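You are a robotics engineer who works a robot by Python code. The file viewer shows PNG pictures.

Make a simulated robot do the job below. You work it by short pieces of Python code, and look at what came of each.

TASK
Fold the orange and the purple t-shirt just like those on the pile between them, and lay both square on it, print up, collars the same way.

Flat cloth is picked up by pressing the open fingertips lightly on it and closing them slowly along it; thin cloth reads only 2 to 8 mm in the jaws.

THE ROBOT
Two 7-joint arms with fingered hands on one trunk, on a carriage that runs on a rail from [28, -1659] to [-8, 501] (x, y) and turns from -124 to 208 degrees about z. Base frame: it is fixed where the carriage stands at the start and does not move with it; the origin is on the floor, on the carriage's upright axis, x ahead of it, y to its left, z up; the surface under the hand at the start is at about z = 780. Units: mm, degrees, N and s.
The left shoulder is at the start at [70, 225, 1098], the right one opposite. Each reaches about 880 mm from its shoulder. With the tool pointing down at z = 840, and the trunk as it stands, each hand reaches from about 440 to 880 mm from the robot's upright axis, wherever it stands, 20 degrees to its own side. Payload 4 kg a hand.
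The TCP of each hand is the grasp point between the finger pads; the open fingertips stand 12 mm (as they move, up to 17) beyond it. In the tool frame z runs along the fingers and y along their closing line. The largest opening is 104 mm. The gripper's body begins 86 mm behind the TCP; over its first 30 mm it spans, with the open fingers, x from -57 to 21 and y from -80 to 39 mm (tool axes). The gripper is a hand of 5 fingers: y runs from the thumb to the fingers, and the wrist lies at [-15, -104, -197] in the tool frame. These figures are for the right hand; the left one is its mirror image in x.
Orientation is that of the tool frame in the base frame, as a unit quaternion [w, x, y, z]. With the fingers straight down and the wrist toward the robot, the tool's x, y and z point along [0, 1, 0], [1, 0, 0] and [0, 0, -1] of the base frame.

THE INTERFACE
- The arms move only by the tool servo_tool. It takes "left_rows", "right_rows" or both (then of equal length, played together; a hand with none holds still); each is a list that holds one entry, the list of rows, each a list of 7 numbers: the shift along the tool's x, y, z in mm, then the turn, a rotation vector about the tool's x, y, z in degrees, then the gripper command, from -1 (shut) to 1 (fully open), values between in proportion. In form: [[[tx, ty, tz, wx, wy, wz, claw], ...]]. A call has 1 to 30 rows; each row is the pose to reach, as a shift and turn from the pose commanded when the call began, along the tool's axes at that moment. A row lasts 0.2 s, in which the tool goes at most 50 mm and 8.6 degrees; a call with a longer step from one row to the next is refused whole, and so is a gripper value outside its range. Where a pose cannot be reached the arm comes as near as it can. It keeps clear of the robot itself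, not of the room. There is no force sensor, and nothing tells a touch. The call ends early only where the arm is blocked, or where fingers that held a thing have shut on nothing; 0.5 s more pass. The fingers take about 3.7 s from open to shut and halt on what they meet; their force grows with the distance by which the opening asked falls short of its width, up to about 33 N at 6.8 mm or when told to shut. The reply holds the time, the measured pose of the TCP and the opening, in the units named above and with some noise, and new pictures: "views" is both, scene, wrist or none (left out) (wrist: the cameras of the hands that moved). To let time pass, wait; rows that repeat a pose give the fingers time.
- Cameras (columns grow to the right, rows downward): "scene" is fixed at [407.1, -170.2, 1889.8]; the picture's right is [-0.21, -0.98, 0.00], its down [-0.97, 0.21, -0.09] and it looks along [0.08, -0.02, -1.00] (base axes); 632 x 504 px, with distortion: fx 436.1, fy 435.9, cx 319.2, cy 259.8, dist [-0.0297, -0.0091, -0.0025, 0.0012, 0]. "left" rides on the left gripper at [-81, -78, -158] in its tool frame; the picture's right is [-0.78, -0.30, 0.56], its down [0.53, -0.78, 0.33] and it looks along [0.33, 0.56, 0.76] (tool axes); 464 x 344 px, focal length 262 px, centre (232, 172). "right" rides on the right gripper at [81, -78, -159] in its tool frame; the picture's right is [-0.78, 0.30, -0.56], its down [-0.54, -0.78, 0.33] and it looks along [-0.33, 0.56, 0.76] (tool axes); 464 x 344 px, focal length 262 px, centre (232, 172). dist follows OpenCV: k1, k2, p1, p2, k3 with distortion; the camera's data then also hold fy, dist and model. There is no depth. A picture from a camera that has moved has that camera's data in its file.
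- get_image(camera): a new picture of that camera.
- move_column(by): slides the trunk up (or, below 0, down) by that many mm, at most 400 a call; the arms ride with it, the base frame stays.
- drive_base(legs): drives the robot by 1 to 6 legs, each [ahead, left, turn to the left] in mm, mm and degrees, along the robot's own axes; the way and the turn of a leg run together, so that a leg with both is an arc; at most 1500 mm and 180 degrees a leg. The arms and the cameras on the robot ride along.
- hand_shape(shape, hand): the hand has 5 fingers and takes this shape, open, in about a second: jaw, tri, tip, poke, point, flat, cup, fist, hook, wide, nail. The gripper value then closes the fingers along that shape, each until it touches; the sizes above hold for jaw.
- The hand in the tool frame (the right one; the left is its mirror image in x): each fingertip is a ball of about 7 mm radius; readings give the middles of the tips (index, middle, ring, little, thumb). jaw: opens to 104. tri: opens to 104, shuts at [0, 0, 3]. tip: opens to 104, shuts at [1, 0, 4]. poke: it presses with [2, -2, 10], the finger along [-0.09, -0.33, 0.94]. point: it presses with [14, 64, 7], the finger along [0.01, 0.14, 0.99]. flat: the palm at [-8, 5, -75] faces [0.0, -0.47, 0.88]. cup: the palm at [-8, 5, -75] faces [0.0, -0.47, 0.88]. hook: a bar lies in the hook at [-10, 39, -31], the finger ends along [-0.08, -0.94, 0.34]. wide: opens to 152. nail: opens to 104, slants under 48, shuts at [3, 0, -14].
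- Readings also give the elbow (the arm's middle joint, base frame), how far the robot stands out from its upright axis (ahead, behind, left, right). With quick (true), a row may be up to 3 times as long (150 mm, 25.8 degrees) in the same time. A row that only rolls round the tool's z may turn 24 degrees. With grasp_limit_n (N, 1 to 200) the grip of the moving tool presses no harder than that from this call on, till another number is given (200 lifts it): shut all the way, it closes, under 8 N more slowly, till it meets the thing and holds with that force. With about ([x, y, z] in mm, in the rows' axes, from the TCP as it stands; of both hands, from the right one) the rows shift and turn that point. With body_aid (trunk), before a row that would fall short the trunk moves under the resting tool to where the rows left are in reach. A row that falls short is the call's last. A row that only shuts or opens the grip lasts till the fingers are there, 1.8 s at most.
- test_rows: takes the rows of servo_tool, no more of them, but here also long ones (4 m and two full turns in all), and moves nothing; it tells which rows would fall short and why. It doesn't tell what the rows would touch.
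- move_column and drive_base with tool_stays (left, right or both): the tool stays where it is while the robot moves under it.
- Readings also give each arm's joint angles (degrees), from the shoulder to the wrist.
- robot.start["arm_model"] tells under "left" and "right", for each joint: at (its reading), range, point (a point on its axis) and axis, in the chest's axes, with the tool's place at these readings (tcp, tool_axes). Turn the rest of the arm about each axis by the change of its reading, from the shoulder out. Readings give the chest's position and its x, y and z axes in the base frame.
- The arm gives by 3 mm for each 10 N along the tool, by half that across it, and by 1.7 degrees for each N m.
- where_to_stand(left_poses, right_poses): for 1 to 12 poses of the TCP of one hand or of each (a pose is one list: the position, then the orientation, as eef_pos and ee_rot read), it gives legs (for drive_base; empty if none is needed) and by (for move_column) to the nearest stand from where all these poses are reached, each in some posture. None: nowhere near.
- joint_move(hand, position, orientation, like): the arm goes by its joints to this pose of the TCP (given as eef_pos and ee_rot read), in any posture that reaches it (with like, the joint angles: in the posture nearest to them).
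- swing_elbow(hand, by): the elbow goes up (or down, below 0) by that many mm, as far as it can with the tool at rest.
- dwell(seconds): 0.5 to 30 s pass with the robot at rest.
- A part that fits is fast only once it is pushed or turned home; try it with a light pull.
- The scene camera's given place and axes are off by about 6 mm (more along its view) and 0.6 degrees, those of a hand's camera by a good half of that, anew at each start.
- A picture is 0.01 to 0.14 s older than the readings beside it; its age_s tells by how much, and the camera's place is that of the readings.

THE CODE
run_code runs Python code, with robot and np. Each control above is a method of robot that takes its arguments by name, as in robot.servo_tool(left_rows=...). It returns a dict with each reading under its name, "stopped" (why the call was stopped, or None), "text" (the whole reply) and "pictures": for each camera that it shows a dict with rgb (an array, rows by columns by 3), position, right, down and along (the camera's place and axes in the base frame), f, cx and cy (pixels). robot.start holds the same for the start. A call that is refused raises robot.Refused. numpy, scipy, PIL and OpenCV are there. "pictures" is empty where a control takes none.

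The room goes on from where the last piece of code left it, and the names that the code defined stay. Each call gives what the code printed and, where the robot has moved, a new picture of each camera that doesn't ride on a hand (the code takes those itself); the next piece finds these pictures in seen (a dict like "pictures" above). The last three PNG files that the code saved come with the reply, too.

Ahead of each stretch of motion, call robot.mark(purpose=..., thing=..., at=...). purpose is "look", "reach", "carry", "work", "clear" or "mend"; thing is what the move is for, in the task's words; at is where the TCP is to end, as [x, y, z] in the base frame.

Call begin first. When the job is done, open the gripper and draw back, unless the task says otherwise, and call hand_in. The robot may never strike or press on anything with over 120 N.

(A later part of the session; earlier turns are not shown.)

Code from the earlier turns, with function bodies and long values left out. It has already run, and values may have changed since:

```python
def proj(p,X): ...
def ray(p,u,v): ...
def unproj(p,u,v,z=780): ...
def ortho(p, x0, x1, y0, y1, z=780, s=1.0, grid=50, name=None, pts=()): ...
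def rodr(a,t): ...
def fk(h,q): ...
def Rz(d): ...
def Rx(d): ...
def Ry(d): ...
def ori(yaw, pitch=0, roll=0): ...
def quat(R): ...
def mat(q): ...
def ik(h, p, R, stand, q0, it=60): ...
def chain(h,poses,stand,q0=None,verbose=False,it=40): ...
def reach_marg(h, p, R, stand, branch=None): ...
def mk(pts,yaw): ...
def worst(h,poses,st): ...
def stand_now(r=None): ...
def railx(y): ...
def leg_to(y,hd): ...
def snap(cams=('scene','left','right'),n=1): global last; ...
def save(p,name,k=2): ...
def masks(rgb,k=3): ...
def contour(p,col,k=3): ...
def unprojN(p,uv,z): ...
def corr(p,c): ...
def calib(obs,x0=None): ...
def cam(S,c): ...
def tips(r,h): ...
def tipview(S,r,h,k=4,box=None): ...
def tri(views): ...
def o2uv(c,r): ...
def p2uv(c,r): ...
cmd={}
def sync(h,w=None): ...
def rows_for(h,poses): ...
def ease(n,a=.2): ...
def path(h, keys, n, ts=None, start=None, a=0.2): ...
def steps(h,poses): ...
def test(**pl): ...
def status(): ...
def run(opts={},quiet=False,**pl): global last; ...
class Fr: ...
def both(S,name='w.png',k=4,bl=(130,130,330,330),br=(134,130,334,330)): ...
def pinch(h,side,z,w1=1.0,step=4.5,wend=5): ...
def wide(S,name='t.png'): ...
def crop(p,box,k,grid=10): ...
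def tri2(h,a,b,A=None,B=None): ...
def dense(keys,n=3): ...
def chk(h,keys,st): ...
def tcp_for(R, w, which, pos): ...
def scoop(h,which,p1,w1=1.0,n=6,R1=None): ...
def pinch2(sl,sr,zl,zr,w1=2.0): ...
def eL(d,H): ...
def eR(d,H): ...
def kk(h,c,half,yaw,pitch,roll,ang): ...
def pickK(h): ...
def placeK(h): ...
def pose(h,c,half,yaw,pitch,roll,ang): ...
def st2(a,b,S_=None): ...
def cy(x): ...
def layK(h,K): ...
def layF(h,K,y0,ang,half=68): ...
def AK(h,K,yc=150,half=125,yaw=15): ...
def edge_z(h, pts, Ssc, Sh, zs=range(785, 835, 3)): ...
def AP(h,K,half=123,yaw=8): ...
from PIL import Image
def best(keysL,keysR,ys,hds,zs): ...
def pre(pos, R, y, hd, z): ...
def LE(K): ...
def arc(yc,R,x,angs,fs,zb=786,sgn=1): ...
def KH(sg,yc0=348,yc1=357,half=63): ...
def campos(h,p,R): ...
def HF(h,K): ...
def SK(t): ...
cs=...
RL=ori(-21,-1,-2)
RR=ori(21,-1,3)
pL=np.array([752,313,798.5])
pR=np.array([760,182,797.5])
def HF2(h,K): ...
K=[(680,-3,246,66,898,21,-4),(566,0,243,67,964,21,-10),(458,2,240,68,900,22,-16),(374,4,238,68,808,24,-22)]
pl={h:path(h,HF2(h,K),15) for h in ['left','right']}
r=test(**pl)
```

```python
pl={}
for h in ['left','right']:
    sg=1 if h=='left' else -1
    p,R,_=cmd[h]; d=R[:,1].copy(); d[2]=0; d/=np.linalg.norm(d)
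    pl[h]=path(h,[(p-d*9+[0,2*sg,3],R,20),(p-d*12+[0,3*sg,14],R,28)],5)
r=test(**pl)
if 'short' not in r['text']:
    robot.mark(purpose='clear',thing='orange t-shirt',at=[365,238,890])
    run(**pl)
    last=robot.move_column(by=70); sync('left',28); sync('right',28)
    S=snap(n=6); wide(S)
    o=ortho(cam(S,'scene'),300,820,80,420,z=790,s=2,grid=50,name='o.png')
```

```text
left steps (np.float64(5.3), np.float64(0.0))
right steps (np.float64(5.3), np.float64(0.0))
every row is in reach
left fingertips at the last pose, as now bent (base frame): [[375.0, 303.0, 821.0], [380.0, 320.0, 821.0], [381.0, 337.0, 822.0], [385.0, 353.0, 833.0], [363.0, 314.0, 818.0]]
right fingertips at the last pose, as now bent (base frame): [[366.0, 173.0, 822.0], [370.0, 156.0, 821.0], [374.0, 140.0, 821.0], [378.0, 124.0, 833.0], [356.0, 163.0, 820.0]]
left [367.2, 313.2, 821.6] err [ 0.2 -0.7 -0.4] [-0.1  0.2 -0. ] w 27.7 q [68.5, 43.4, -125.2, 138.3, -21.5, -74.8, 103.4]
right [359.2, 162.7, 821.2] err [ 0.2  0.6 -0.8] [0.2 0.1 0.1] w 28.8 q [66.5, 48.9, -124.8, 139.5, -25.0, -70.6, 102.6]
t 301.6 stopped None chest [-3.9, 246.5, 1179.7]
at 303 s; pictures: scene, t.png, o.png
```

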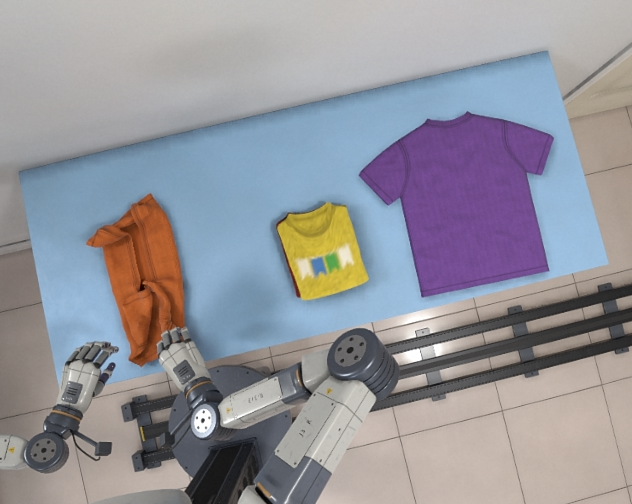

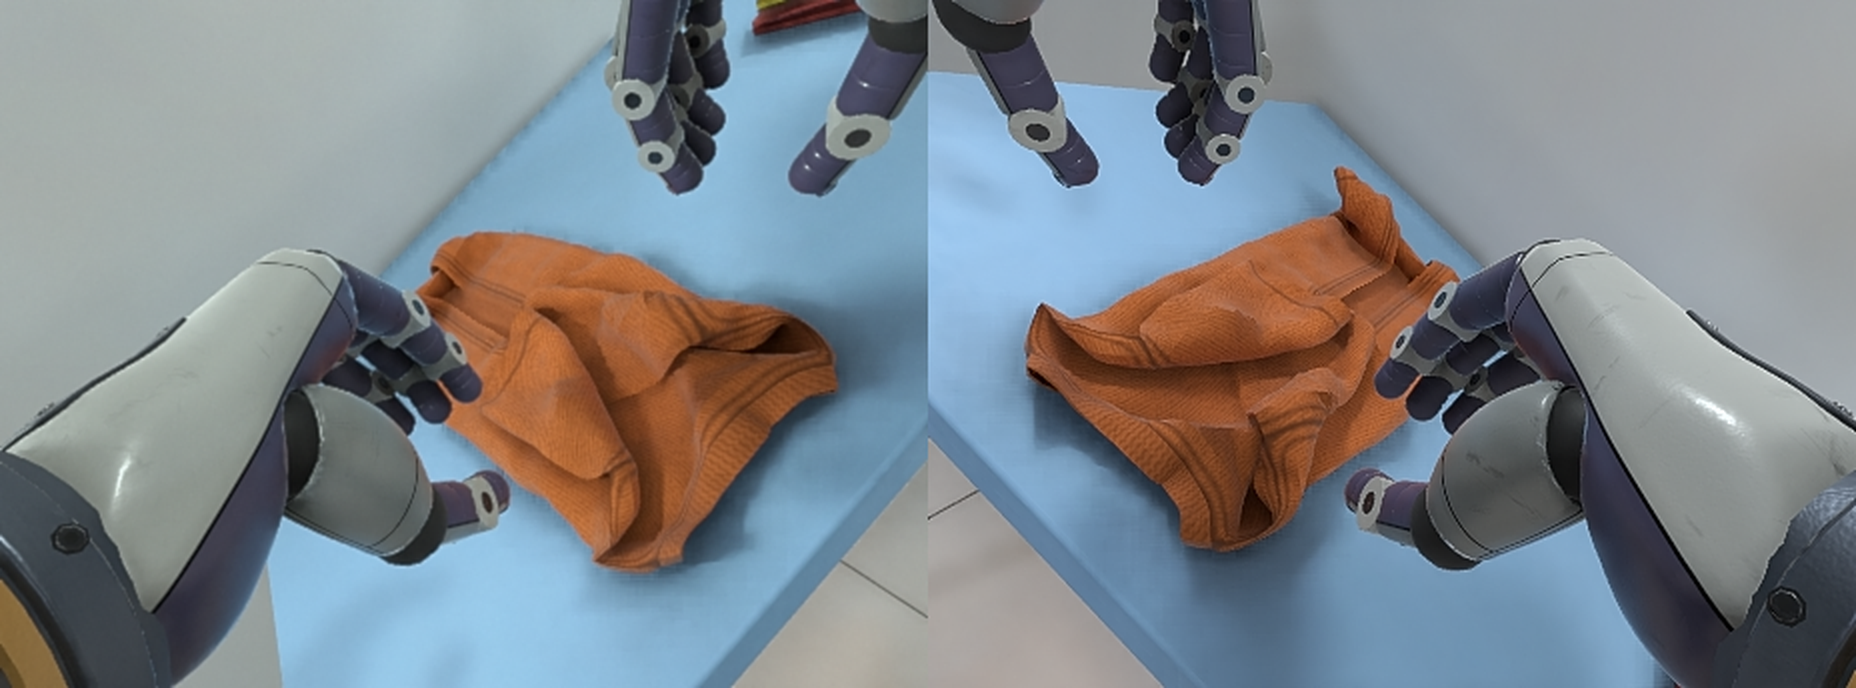

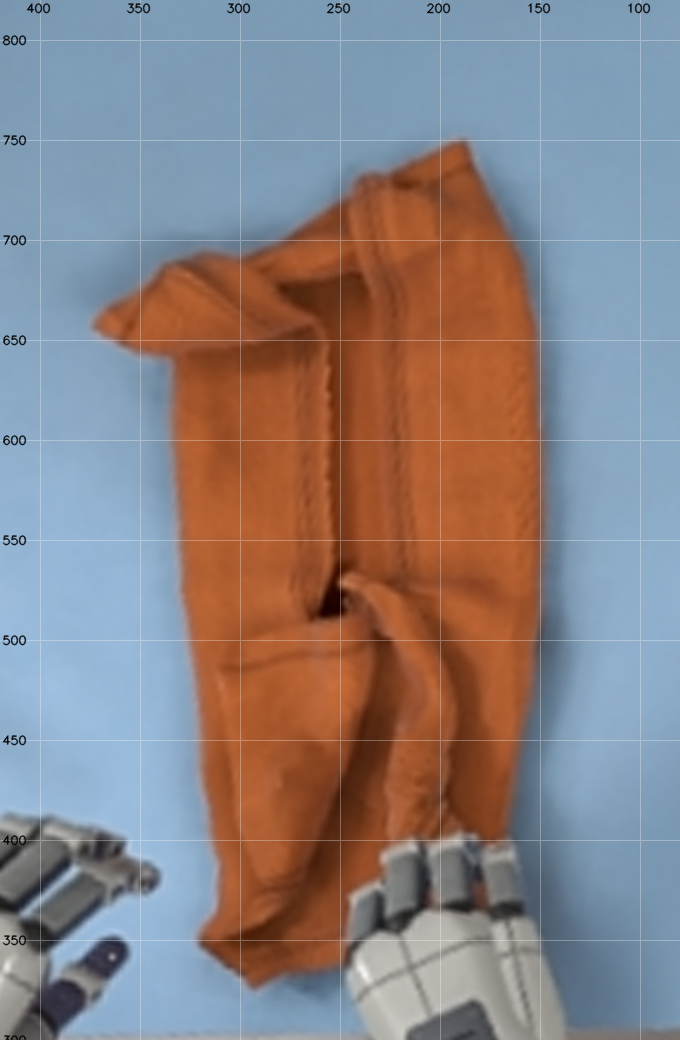

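```python
cl,cr,cs=cam(S,'left'),cam(S,'right'),cam(S,'scene')
Image.fromarray(crop(S['left'],(205,105,425,295),5)).save('a.png')
Image.fromarray(crop(S['right'],(40,75,270,285),5)).save('b.png')
Image.fromarray(crop(S['scene'],(80,185,200,375),5.5)).save('c.png')
```

```text
at 303 s; pictures: a.png, b.png, c.png
```

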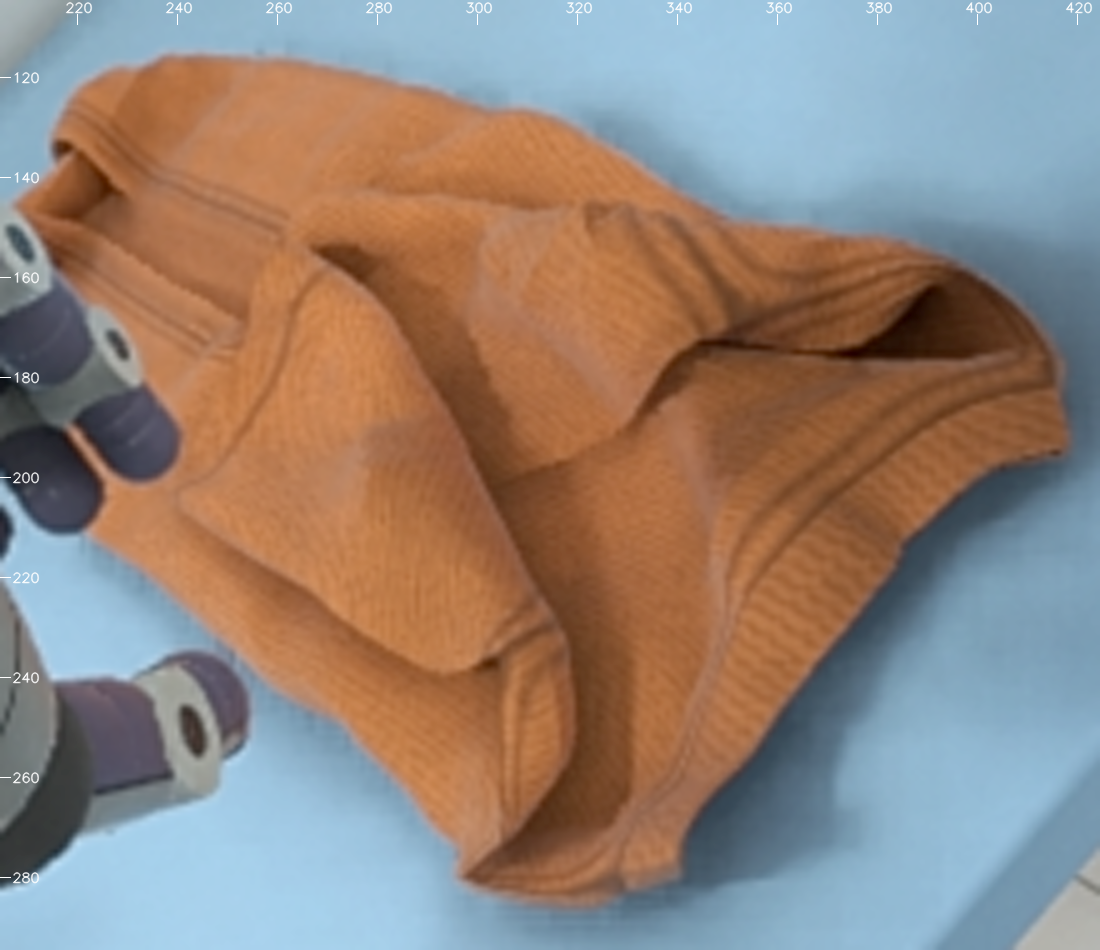

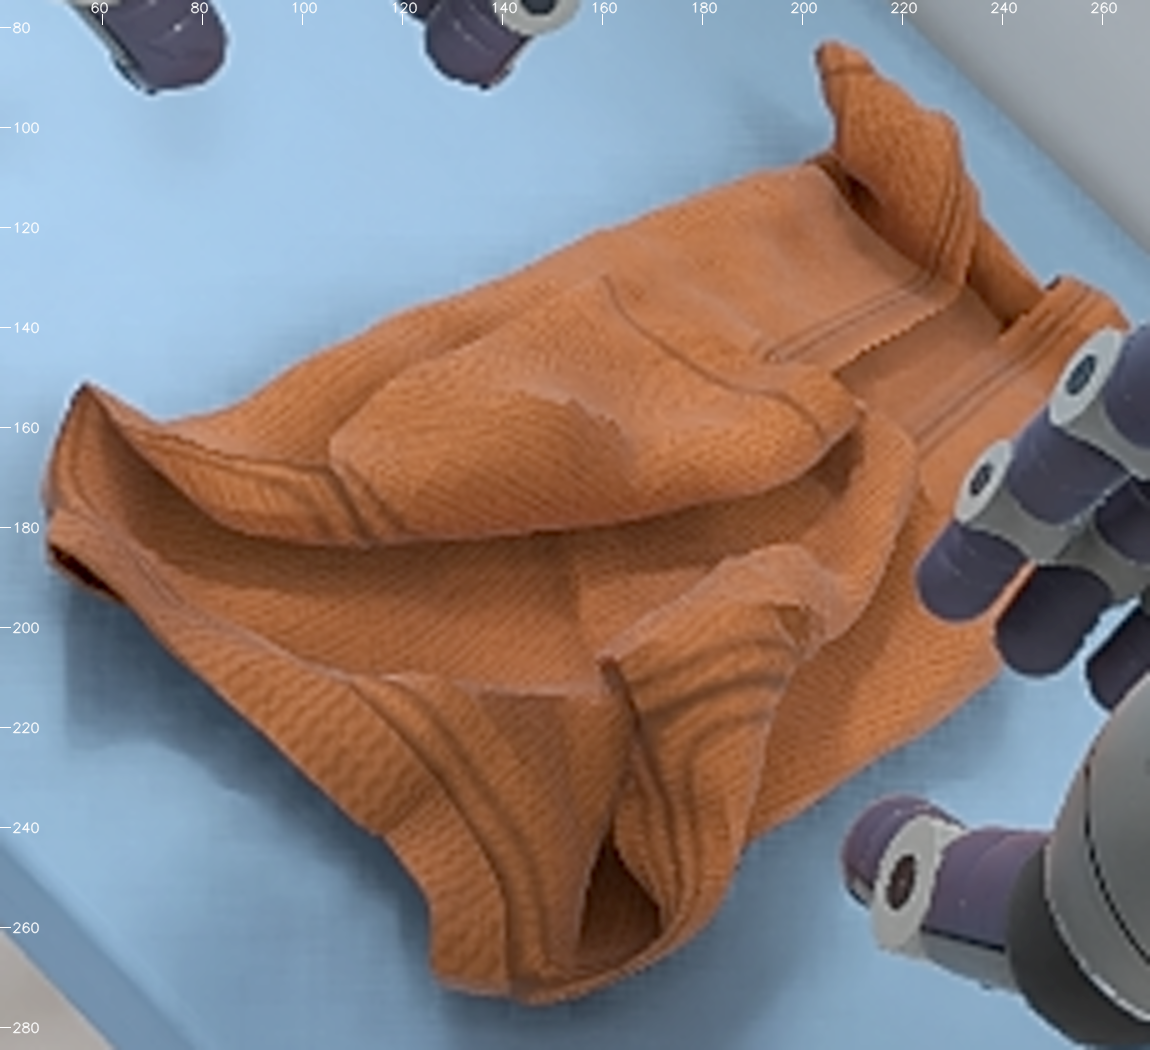

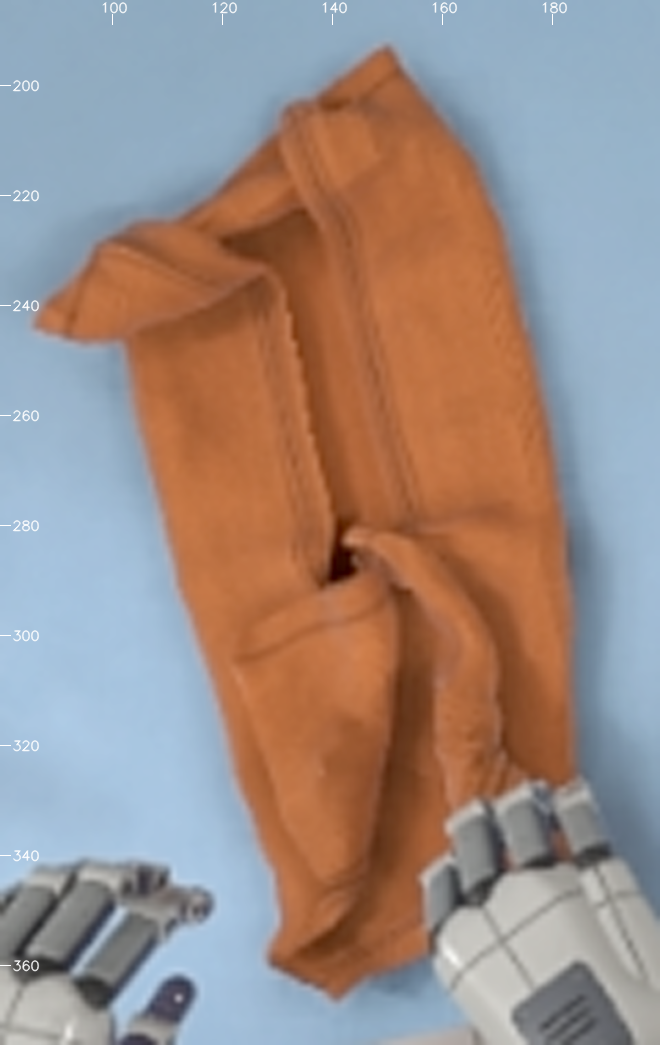

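```python
print('tip stitch',st2((241,202),(160,130)))
for nm,a,b,c in [('tip stitch',(241,202),(160,130),(122.5,304.5)),('L corner',(296,279),(57,152),(128.5,359)),('L collar',(340,279),(50,184),(141,365.5)),('cuff fold',(265,152),(212,156),(150,288))]:
    print(nm,np.round(tri([(cl,a),(cr,b),(cs,c)]),1),st2(a,b))
print('R collar',st2((418,193),(127,269)),'R corner',st2((392,159),(174,258)),'R seam',st2((345,173),(160,206)))
st=(0,247,0,1250)
for nm,h,K in [('L','left',[((490,305,800),(-110,0,0)),((450,330,930),(-95,0,0)),((435,485,815),(-85,-10,0)),((435,330,930),(-85,0,0)),((435,190,815),(-85,15,0))]),
               ('R','right',[((450,290,797),(85,0,2)),((435,155,930),(85,0,2)),((435,0,815),(85,-10,2)),((435,155,930),(85,0,2)),((435,292,812),(85,15,2))])]:
    print(nm,chk(h,K,st),[chk(h,[k],st) for k in K])
```

```text
tip stitch (array([479.9, 301.4, 809.3]), np.float64(0.4))
tip stitch [484.3 302.2 806.1] (array([479.9, 301.4, 809.3]), np.float64(0.4))
L corner [350.7 314.3 804.1] (array([351. , 314.9, 804. ]), np.float64(2.8))
L collar [327.9 289.  798.2] (array([326.8, 288.8, 799.7]), np.float64(0.3))
cuff fold [510.1 228.  817.1] (array([505. , 230.4, 821.4]), np.float64(1.3))
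R collar (array([327.8, 191.9, 797.5]), np.float64(2.4)) R corner (array([366.2, 170.4, 800.3]), np.float64(2.0)) R seam (array([374.7, 214. , 825.2]), np.float64(0.9))
L 29 [37, 35, 43, 29, 35]
R 31 [40, 31, 41, 31, 37]
at 303 s; pictures: none, as the robot has not moved
```

```python
RL=ori(-115,0,0); pL=np.array([485,294,801.])
pl={'left':path('left',[((450,330,880),ori(-70,-8,0),28),(pL+[0,0,40],RL,27),(pL,RL,27)],17,ts=[.42,.82,1]),
    'right':path('right',[((400,70,890),ori(60,-8,2),28),((440,80,890),ori(85,0,2),28)],17)}
r=test(**pl)
if 'short' not in r['text']:
    robot.mark(purpose='mend',thing='orange t-shirt sleeves',at=[485,294,801])
    run(**pl)
    S=snap(('left','right'),n=1); wide(S,'a.png')
    run(left=pinch('left',0,801,1.0)+[(pL,RL,1.0)])
    run(left=path('left',[(pL+[-6,10,45],None,None)],3))
    S=snap(n=2); wide(S)
```

```text
left steps (np.float64(15.4), np.float64(7.9))
right steps (np.float64(15.0), np.float64(5.1))
every row is in reach
left fingertips at the last pose, as now bent (base frame): [[470.0, 278.0, 798.0], [486.0, 270.0, 798.0], [500.0, 263.0, 802.0], [514.0, 255.0, 814.0], [494.0, 314.0, 799.0]]
right fingertips at the last pose, as now bent (base frame): [[435.0, 101.0, 887.0], [452.0, 99.0, 887.0], [468.0, 98.0, 890.0], [484.0, 100.0, 902.0], [437.0, 58.0, 888.0]]
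left [484.9, 294.2, 802.1] err [-0.1  0.2  1.1] [ 0.   0.1 -0.1] w 27.9 q [84.9, 19.7, -129.6, 75.7, -31.6, 41.0, 82.1]
right [439.8, 79.8, 891.1] err [-0.2 -0.2  1.1] [-0.1 -0.2 -0.2] w 29.0 q [92.8, 53.8, -123.2, 107.9, 116.8, -32.5, -53.9]
t 307.7 stopped None chest [-3.9, 246.9, 1250.1]
left [484.7, 294.0, 802.1] err [-0.3  0.   1.1] [ 0.1  0.1 -0.1] w 9.7 q [84.9, 19.7, -129.6, 75.8, -31.6, 40.9, 82.1]
right [439.8, 79.5, 891.2] err [-0.2 -0.5  1.2] [-0.1 -0.3 -0.3] w 29.0 q [92.9, 53.8, -123.2, 108.0, 116.7, -32.4, -53.8]
t 309.7 stopped None chest [-4.0, 246.5, 1250.1]
left [478.1, 304.5, 847.5] err [-0.9  0.5  1.5] [ 0.1 -0.  -0.1] w 4.8 q [91.7, 23.3, -130.6, 83.7, -32.0, 40.9, 85.5]
right [439.7, 79.6, 891.1] err [-0.3 -0.4  1.1] [-0.1 -0.3 -0.3] w 29.0 q [92.9, 53.8, -123.2, 108.0, 116.7, -32.4, -53.9]
t 311.1 stopped None chest [-4.0, 246.6, 1250.1]
at 311 s; pictures: scene, a.png, t.png
```

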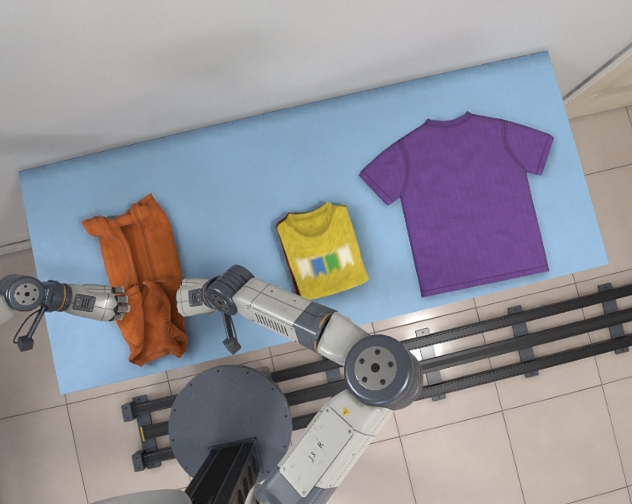

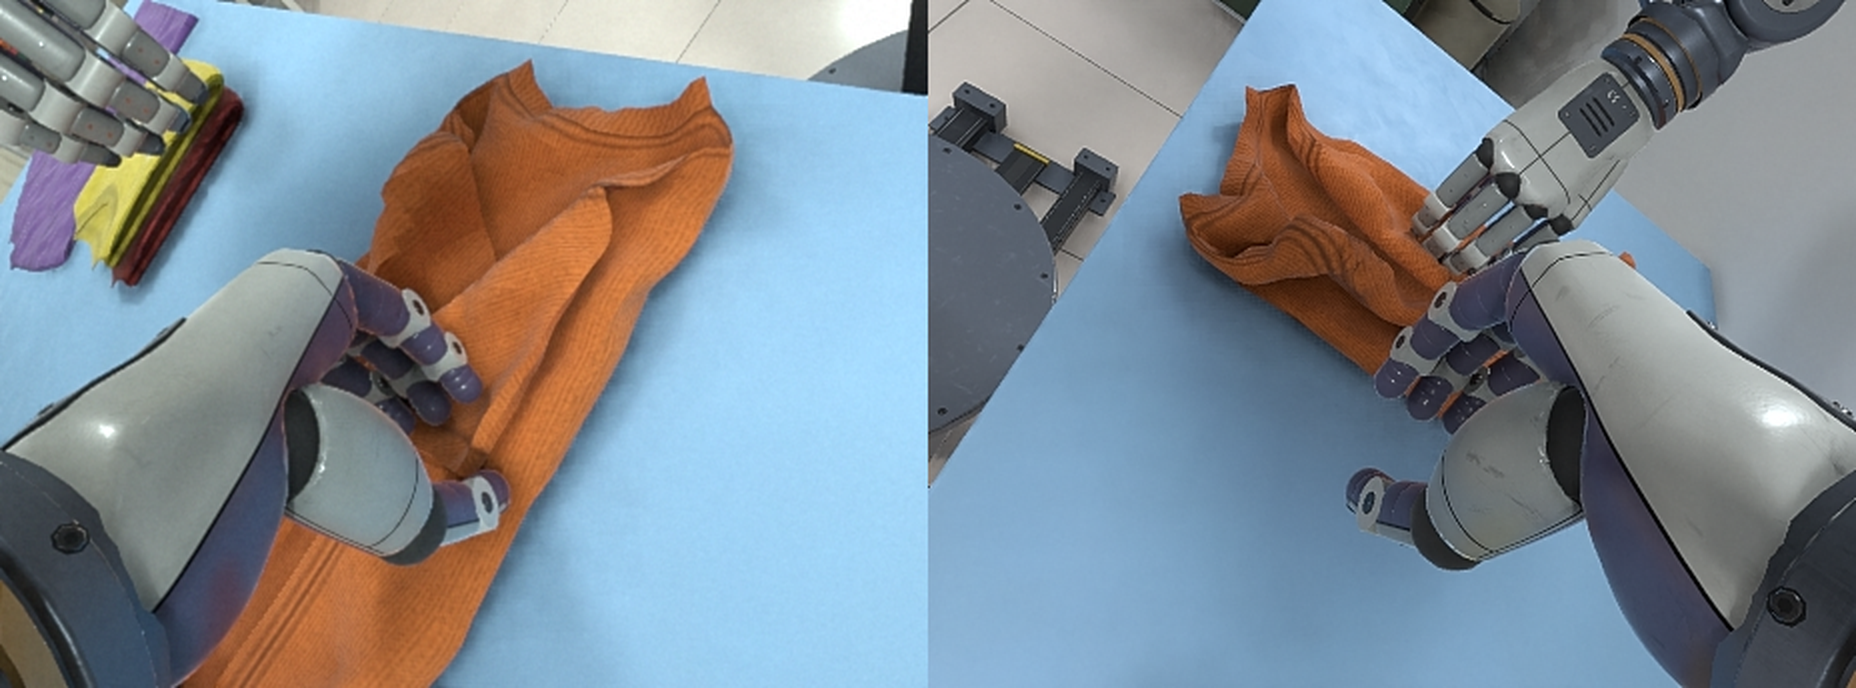

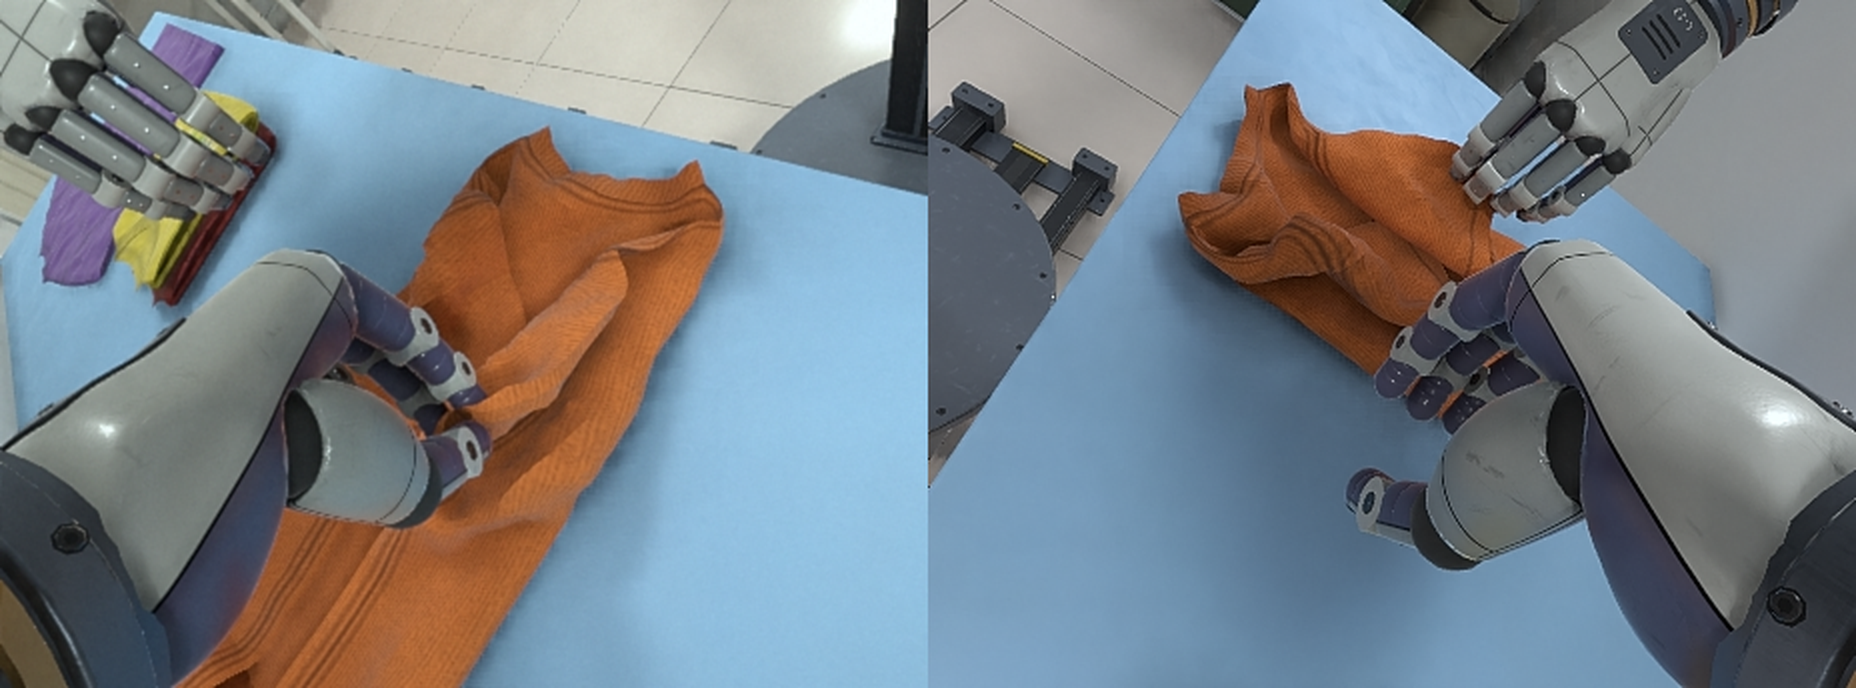

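```python
pl={'left':path('left',[((455,370,885),ori(-98,-4,0),None),((443,460,848),ori(-82,-10,0),None)],8)}
r=test(**pl)
if 'short' not in r['text']:
    robot.mark(purpose='mend',thing='orange t-shirt sleeves',at=[443,460,848])
    run(**pl)
    S=snap(n=6); wide(S)
    o=ortho(cam(S,'scene'),300,820,60,520,z=790,s=2,grid=50,name='o.png')
```

```text
left steps (np.float64(29.1), np.float64(5.4))
every row is in reach
left fingertips at the last pose, as now bent (base frame): [[438.0, 447.0, 847.0], [454.0, 452.0, 847.0], [470.0, 459.0, 850.0], [485.0, 461.0, 862.0], [441.0, 462.0, 848.0]]
left [441.8, 460.5, 848.4] err [-1.2  0.5  0.4] [ 0.  -0.2 -0. ] w 4.4 q [87.4, 60.8, -126.9, 101.4, -32.8, 28.4, 87.2]
right [439.8, 79.6, 891.2] err [-0.2 -0.4  1.2] [-0.1 -0.3 -0.3] w 29.0 q [93.6, 54.1, -123.2, 108.4, 116.8, -32.9, -53.4]
t 313.4 stopped None chest [-4.0, 246.7, 1244.8]
at 314 s; pictures: scene, t.png, o.png
```

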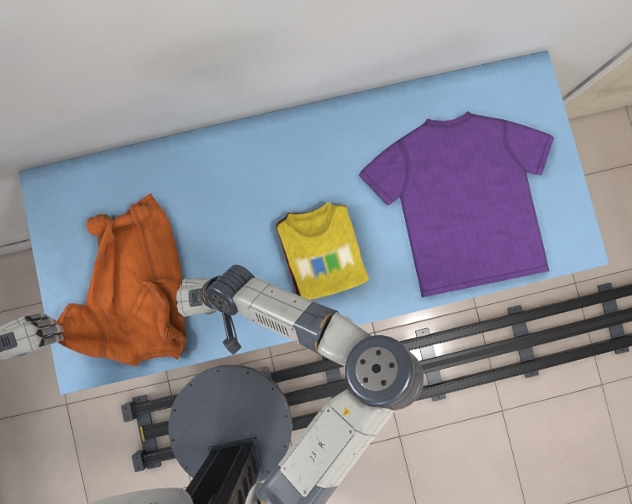

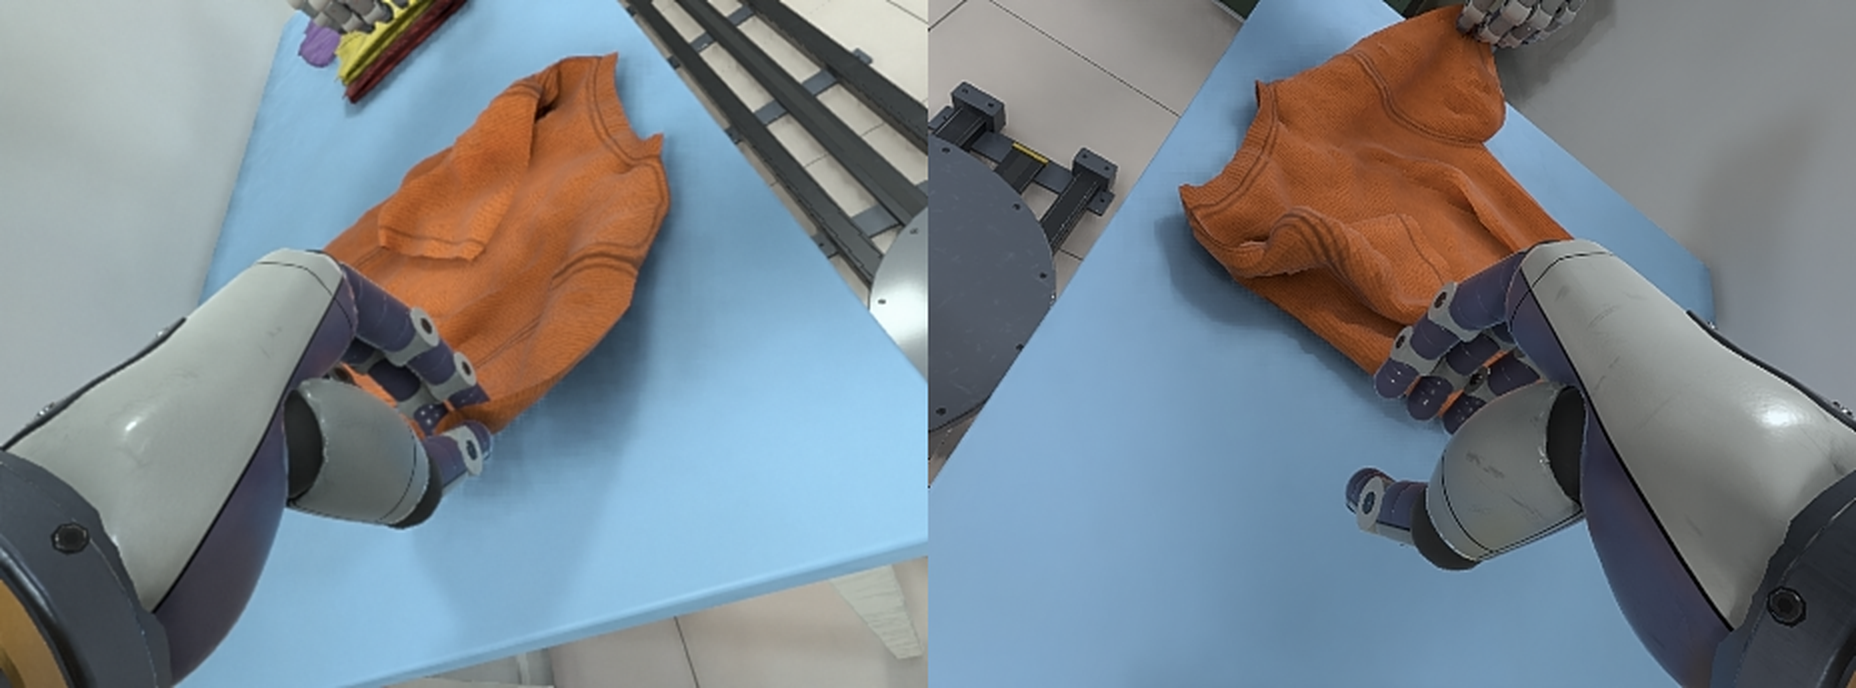

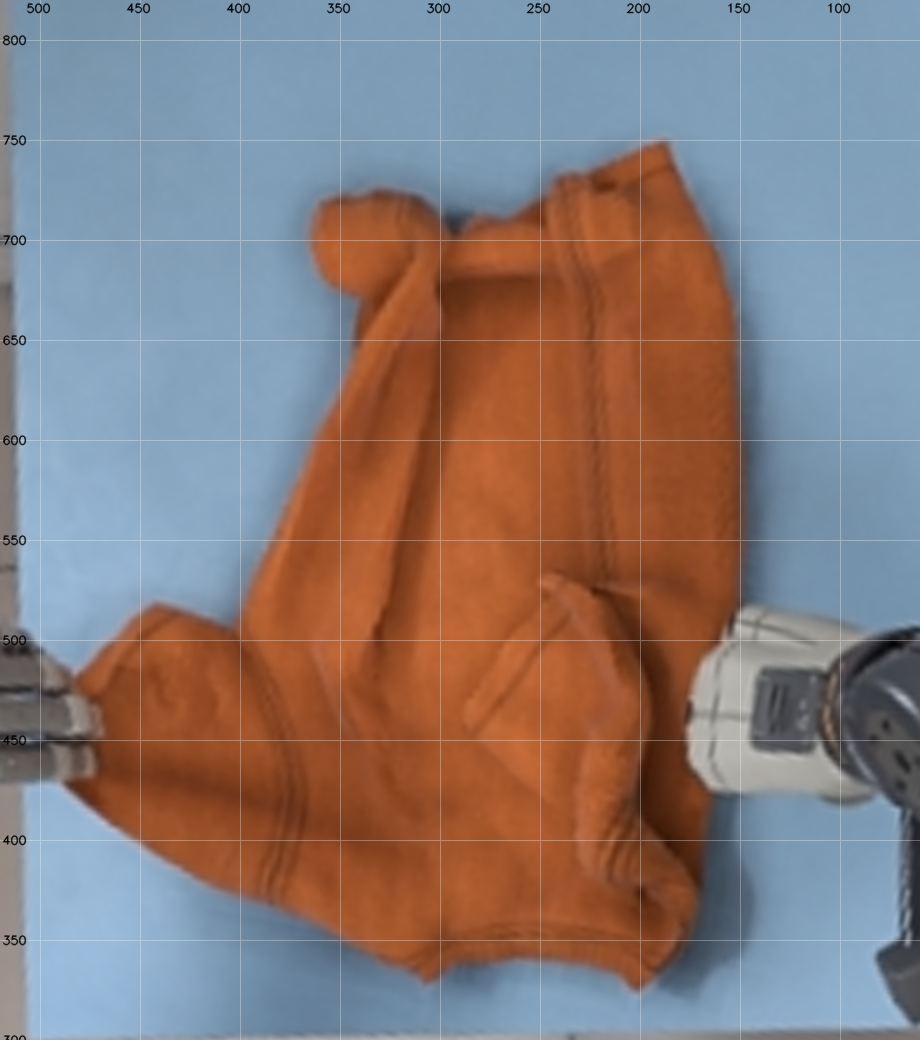

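```python
cl,cr,cs=cam(S,'left'),cam(S,'right'),cam(S,'scene')
print(st2((237,129),(241,108)), unproj(cl,237,129,790))
RR=ori(88,-2,3); pR=np.array([455,272.5,795.5])
pl={'right':path('right',[((450,200,875),ori(87,-1,3),28),(pR+[0,0,35],RR,28),(pR,RR,28)],10)}
r=test(**pl)
if 'short' not in r['text']:
    robot.mark(purpose='mend',thing='orange t-shirt sleeves',at=[455,272.5,795.5])
    run(**pl)
    S=snap(('left','right'),n=1); wide(S,'a.png')
    a=pinch('right',0.6,795.5,1.0); run(right=a+[a[-1]])
    run(right=path('right',[(cmd['right'][0]+[-2,-18,38],None,None)],3))
    S=snap(n=2); wide(S)
```

```text
(array([463.9, 291.9, 785.3]), np.float64(2.9)) [458.77273177 298.88633111 790.        ]
right steps (np.float64(33.3), np.float64(0.6))
every row is in reach
right fingertips at the last pose, as now bent (base frame): [[450.0, 293.0, 793.0], [467.0, 293.0, 792.0], [483.0, 292.0, 796.0], [499.0, 294.0, 807.0], [455.0, 250.0, 793.0]]
left [442.3, 460.0, 848.8] err [-0.7  0.   0.8] [ 0.1 -0.2 -0.2] w 4.4 q [88.1, 60.9, -127.3, 101.7, -33.1, 28.5, 87.7]
right [455.3, 272.2, 796.4] err [ 0.3 -0.3  0.9] [-0.3 -0.3 -0.1] w 29.0 q [80.0, 20.7, -121.5, 88.5, 112.1, -20.8, -40.5]
t 316.1 stopped None chest [-3.9, 246.6, 1241.9]
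left [442.3, 460.0, 848.8] err [-0.7  0.   0.8] [ 0.1 -0.2 -0.2] w 4.4 q [88.1, 60.9, -127.3, 101.7, -33.1, 28.5, 87.7]
right [456.1, 278.3, 796.5] err [ 0.9 -1.1  1. ] [-0.3 -0.4 -0.1] w 7.5 q [79.9, 19.8, -121.4, 87.9, 111.9, -20.8, -39.8]
t 318.4 stopped None chest [-3.9, 246.5, 1241.8]
left [442.3, 460.0, 848.8] err [-0.7  0.   0.8] [ 0.1 -0.2 -0.2] w 4.4 q [87.7, 60.8, -127.1, 101.5, -32.9, 28.5, 87.5]
right [453.9, 260.7, 834.3] err [ 0.7 -0.7  0.8] [-0.3 -0.4 -0.1] w 4.4 q [85.3, 23.6, -122.3, 94.1, 112.3, -21.6, -37.8]
t 319.5 stopped None chest [-4.0, 246.6, 1243.6]
at 320 s; pictures: scene, a.png, t.png
```

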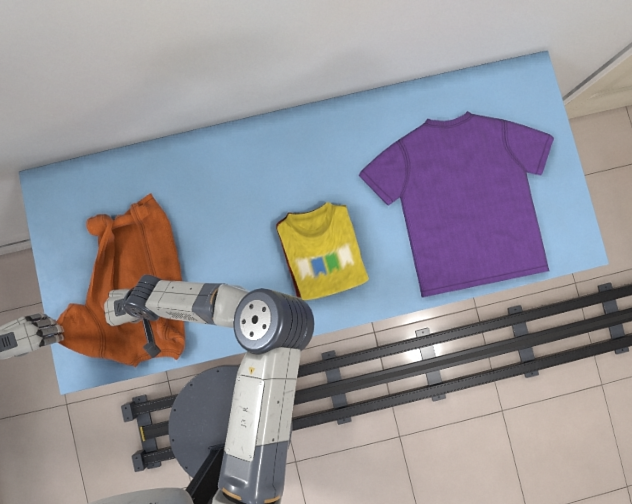

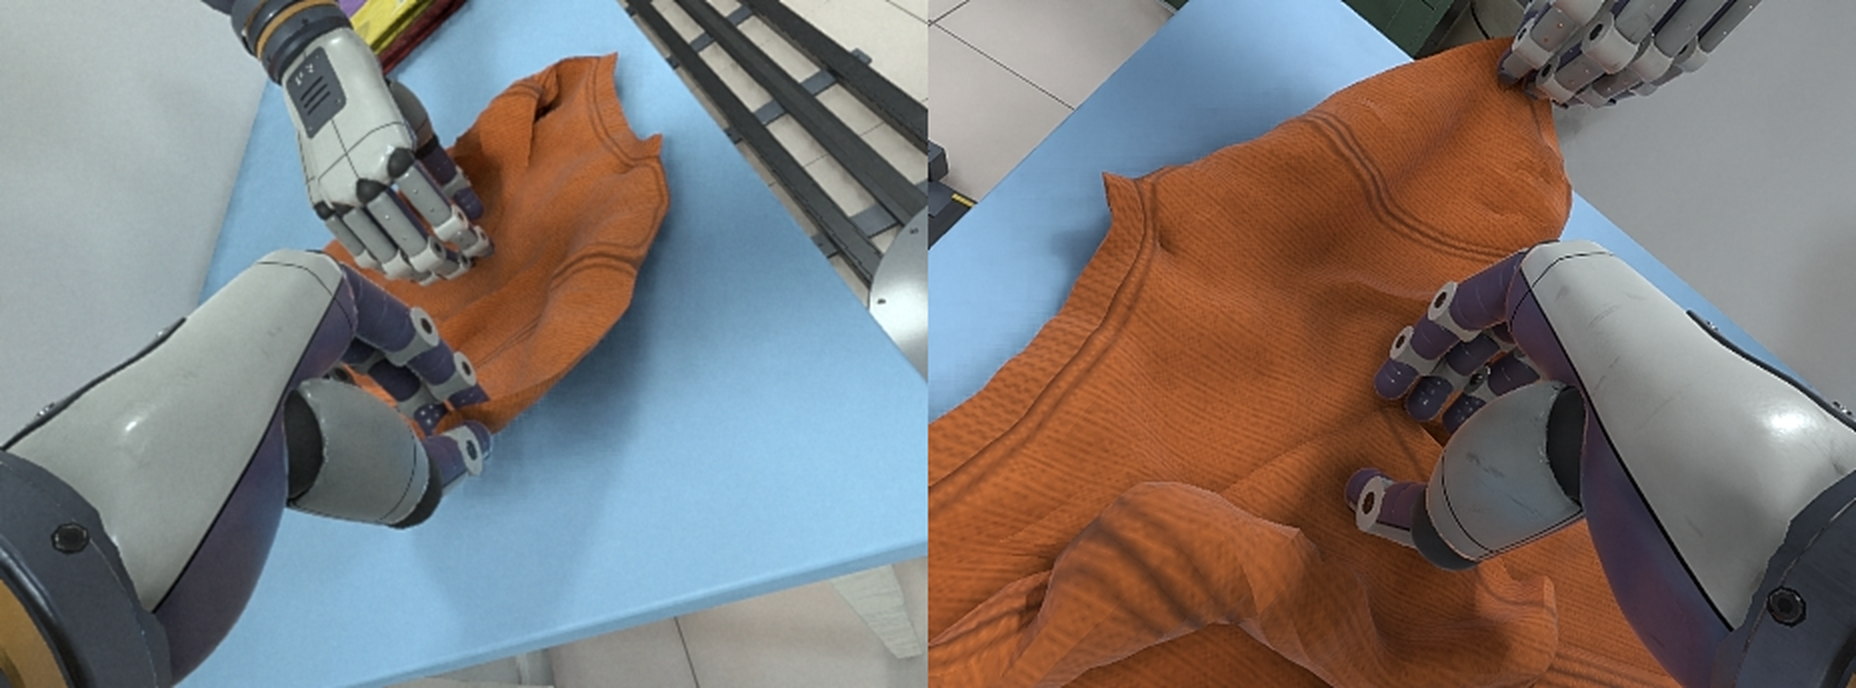

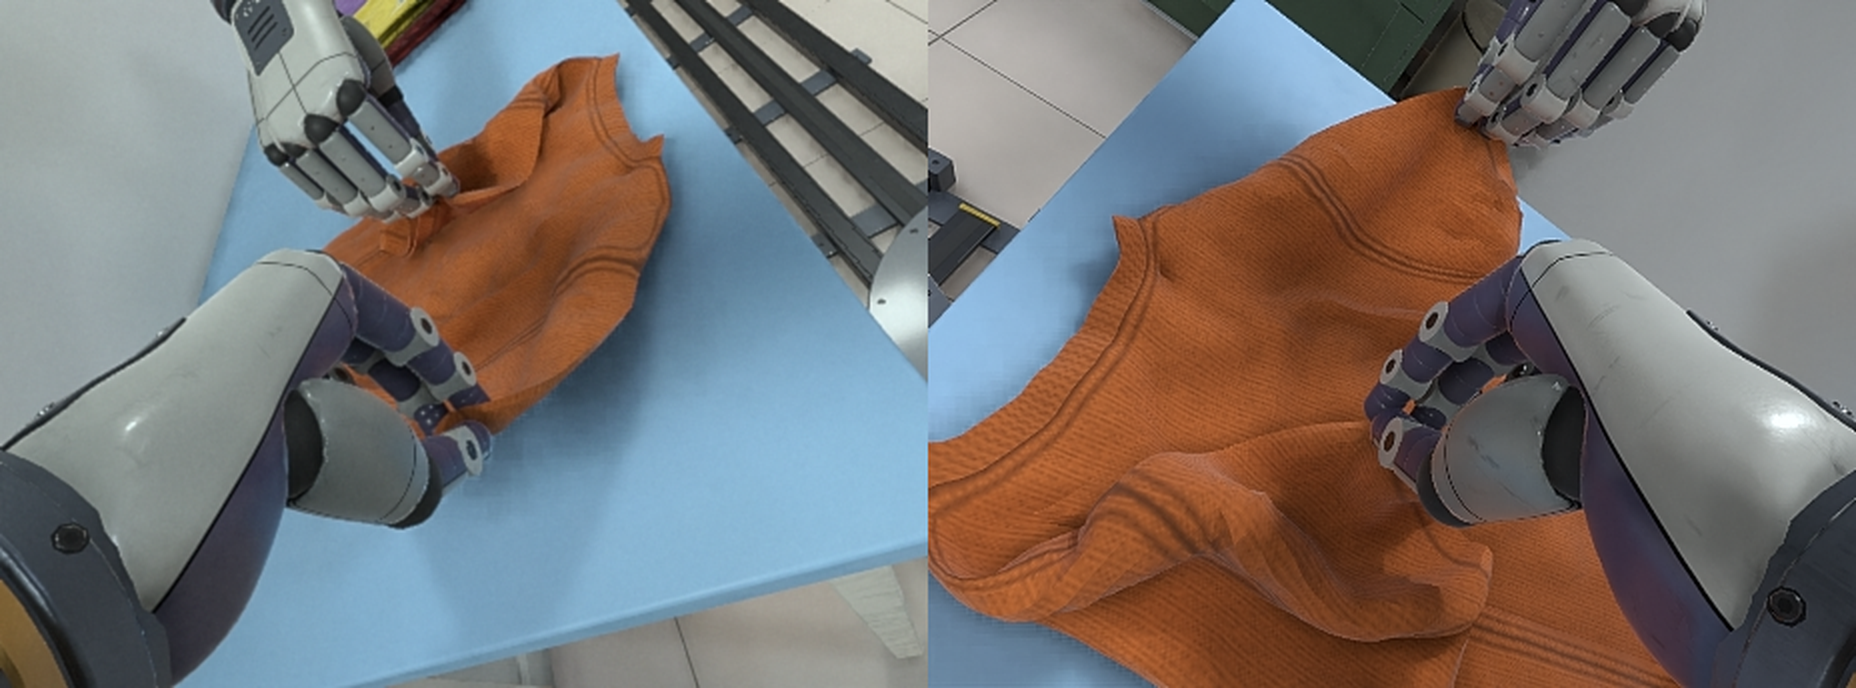

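```python
status()
pl={'right':path('right',[((447,180,910),ori(86,-4,3),None),((442,62,885),ori(84,-10,3),None)],9)}
r=test(**pl)
if 'short' not in r['text']:
    robot.mark(purpose='mend',thing='orange t-shirt sleeves',at=[442,62,885])
    run(**pl)
    S=snap(n=4); wide(S)
    o=ortho(cam(S,'scene'),300,820,20,520,z=790,s=2,grid=50,name='o.png')
```

```text
left [442.3, 460.0, 848.8] err [-0.7  0.   0.8] [ 0.1 -0.2 -0.2] w 4.4 q [87.7, 60.8, -127.1, 101.5, -32.9, 28.5, 87.5]
right [453.9, 260.7, 834.3] err [ 0.7 -0.7  0.8] [-0.3 -0.4 -0.1] w 4.4 q [85.3, 23.6, -122.3, 94.1, 112.3, -21.6, -37.8]
t 319.5 stopped None chest [-4.0, 246.6, 1243.6]
right steps (np.float64(34.4), np.float64(1.5))
every row is in reach
right fingertips at the last pose, as now bent (base frame): [[436.0, 72.0, 885.0], [453.0, 66.0, 885.0], [469.0, 63.0, 886.0], [485.0, 61.0, 897.0], [441.0, 63.0, 887.0]]
left [442.3, 460.2, 848.7] err [-0.7  0.2  0.7] [ 0.1 -0.2 -0.2] w 4.4 q [87.1, 60.8, -126.5, 101.3, -33.4, 28.5, 87.6]
right [441.1, 61.0, 886.3] err [-0.9 -1.   1.3] [-0.2 -0.3 -0.2] w 4.4 q [79.6, 61.7, -109.3, 104.1, 129.6, -37.2, -72.7]
t 322.0 stopped None chest [-3.9, 246.7, 1245.0]
at 322 s; pictures: scene, t.png, o.png
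```

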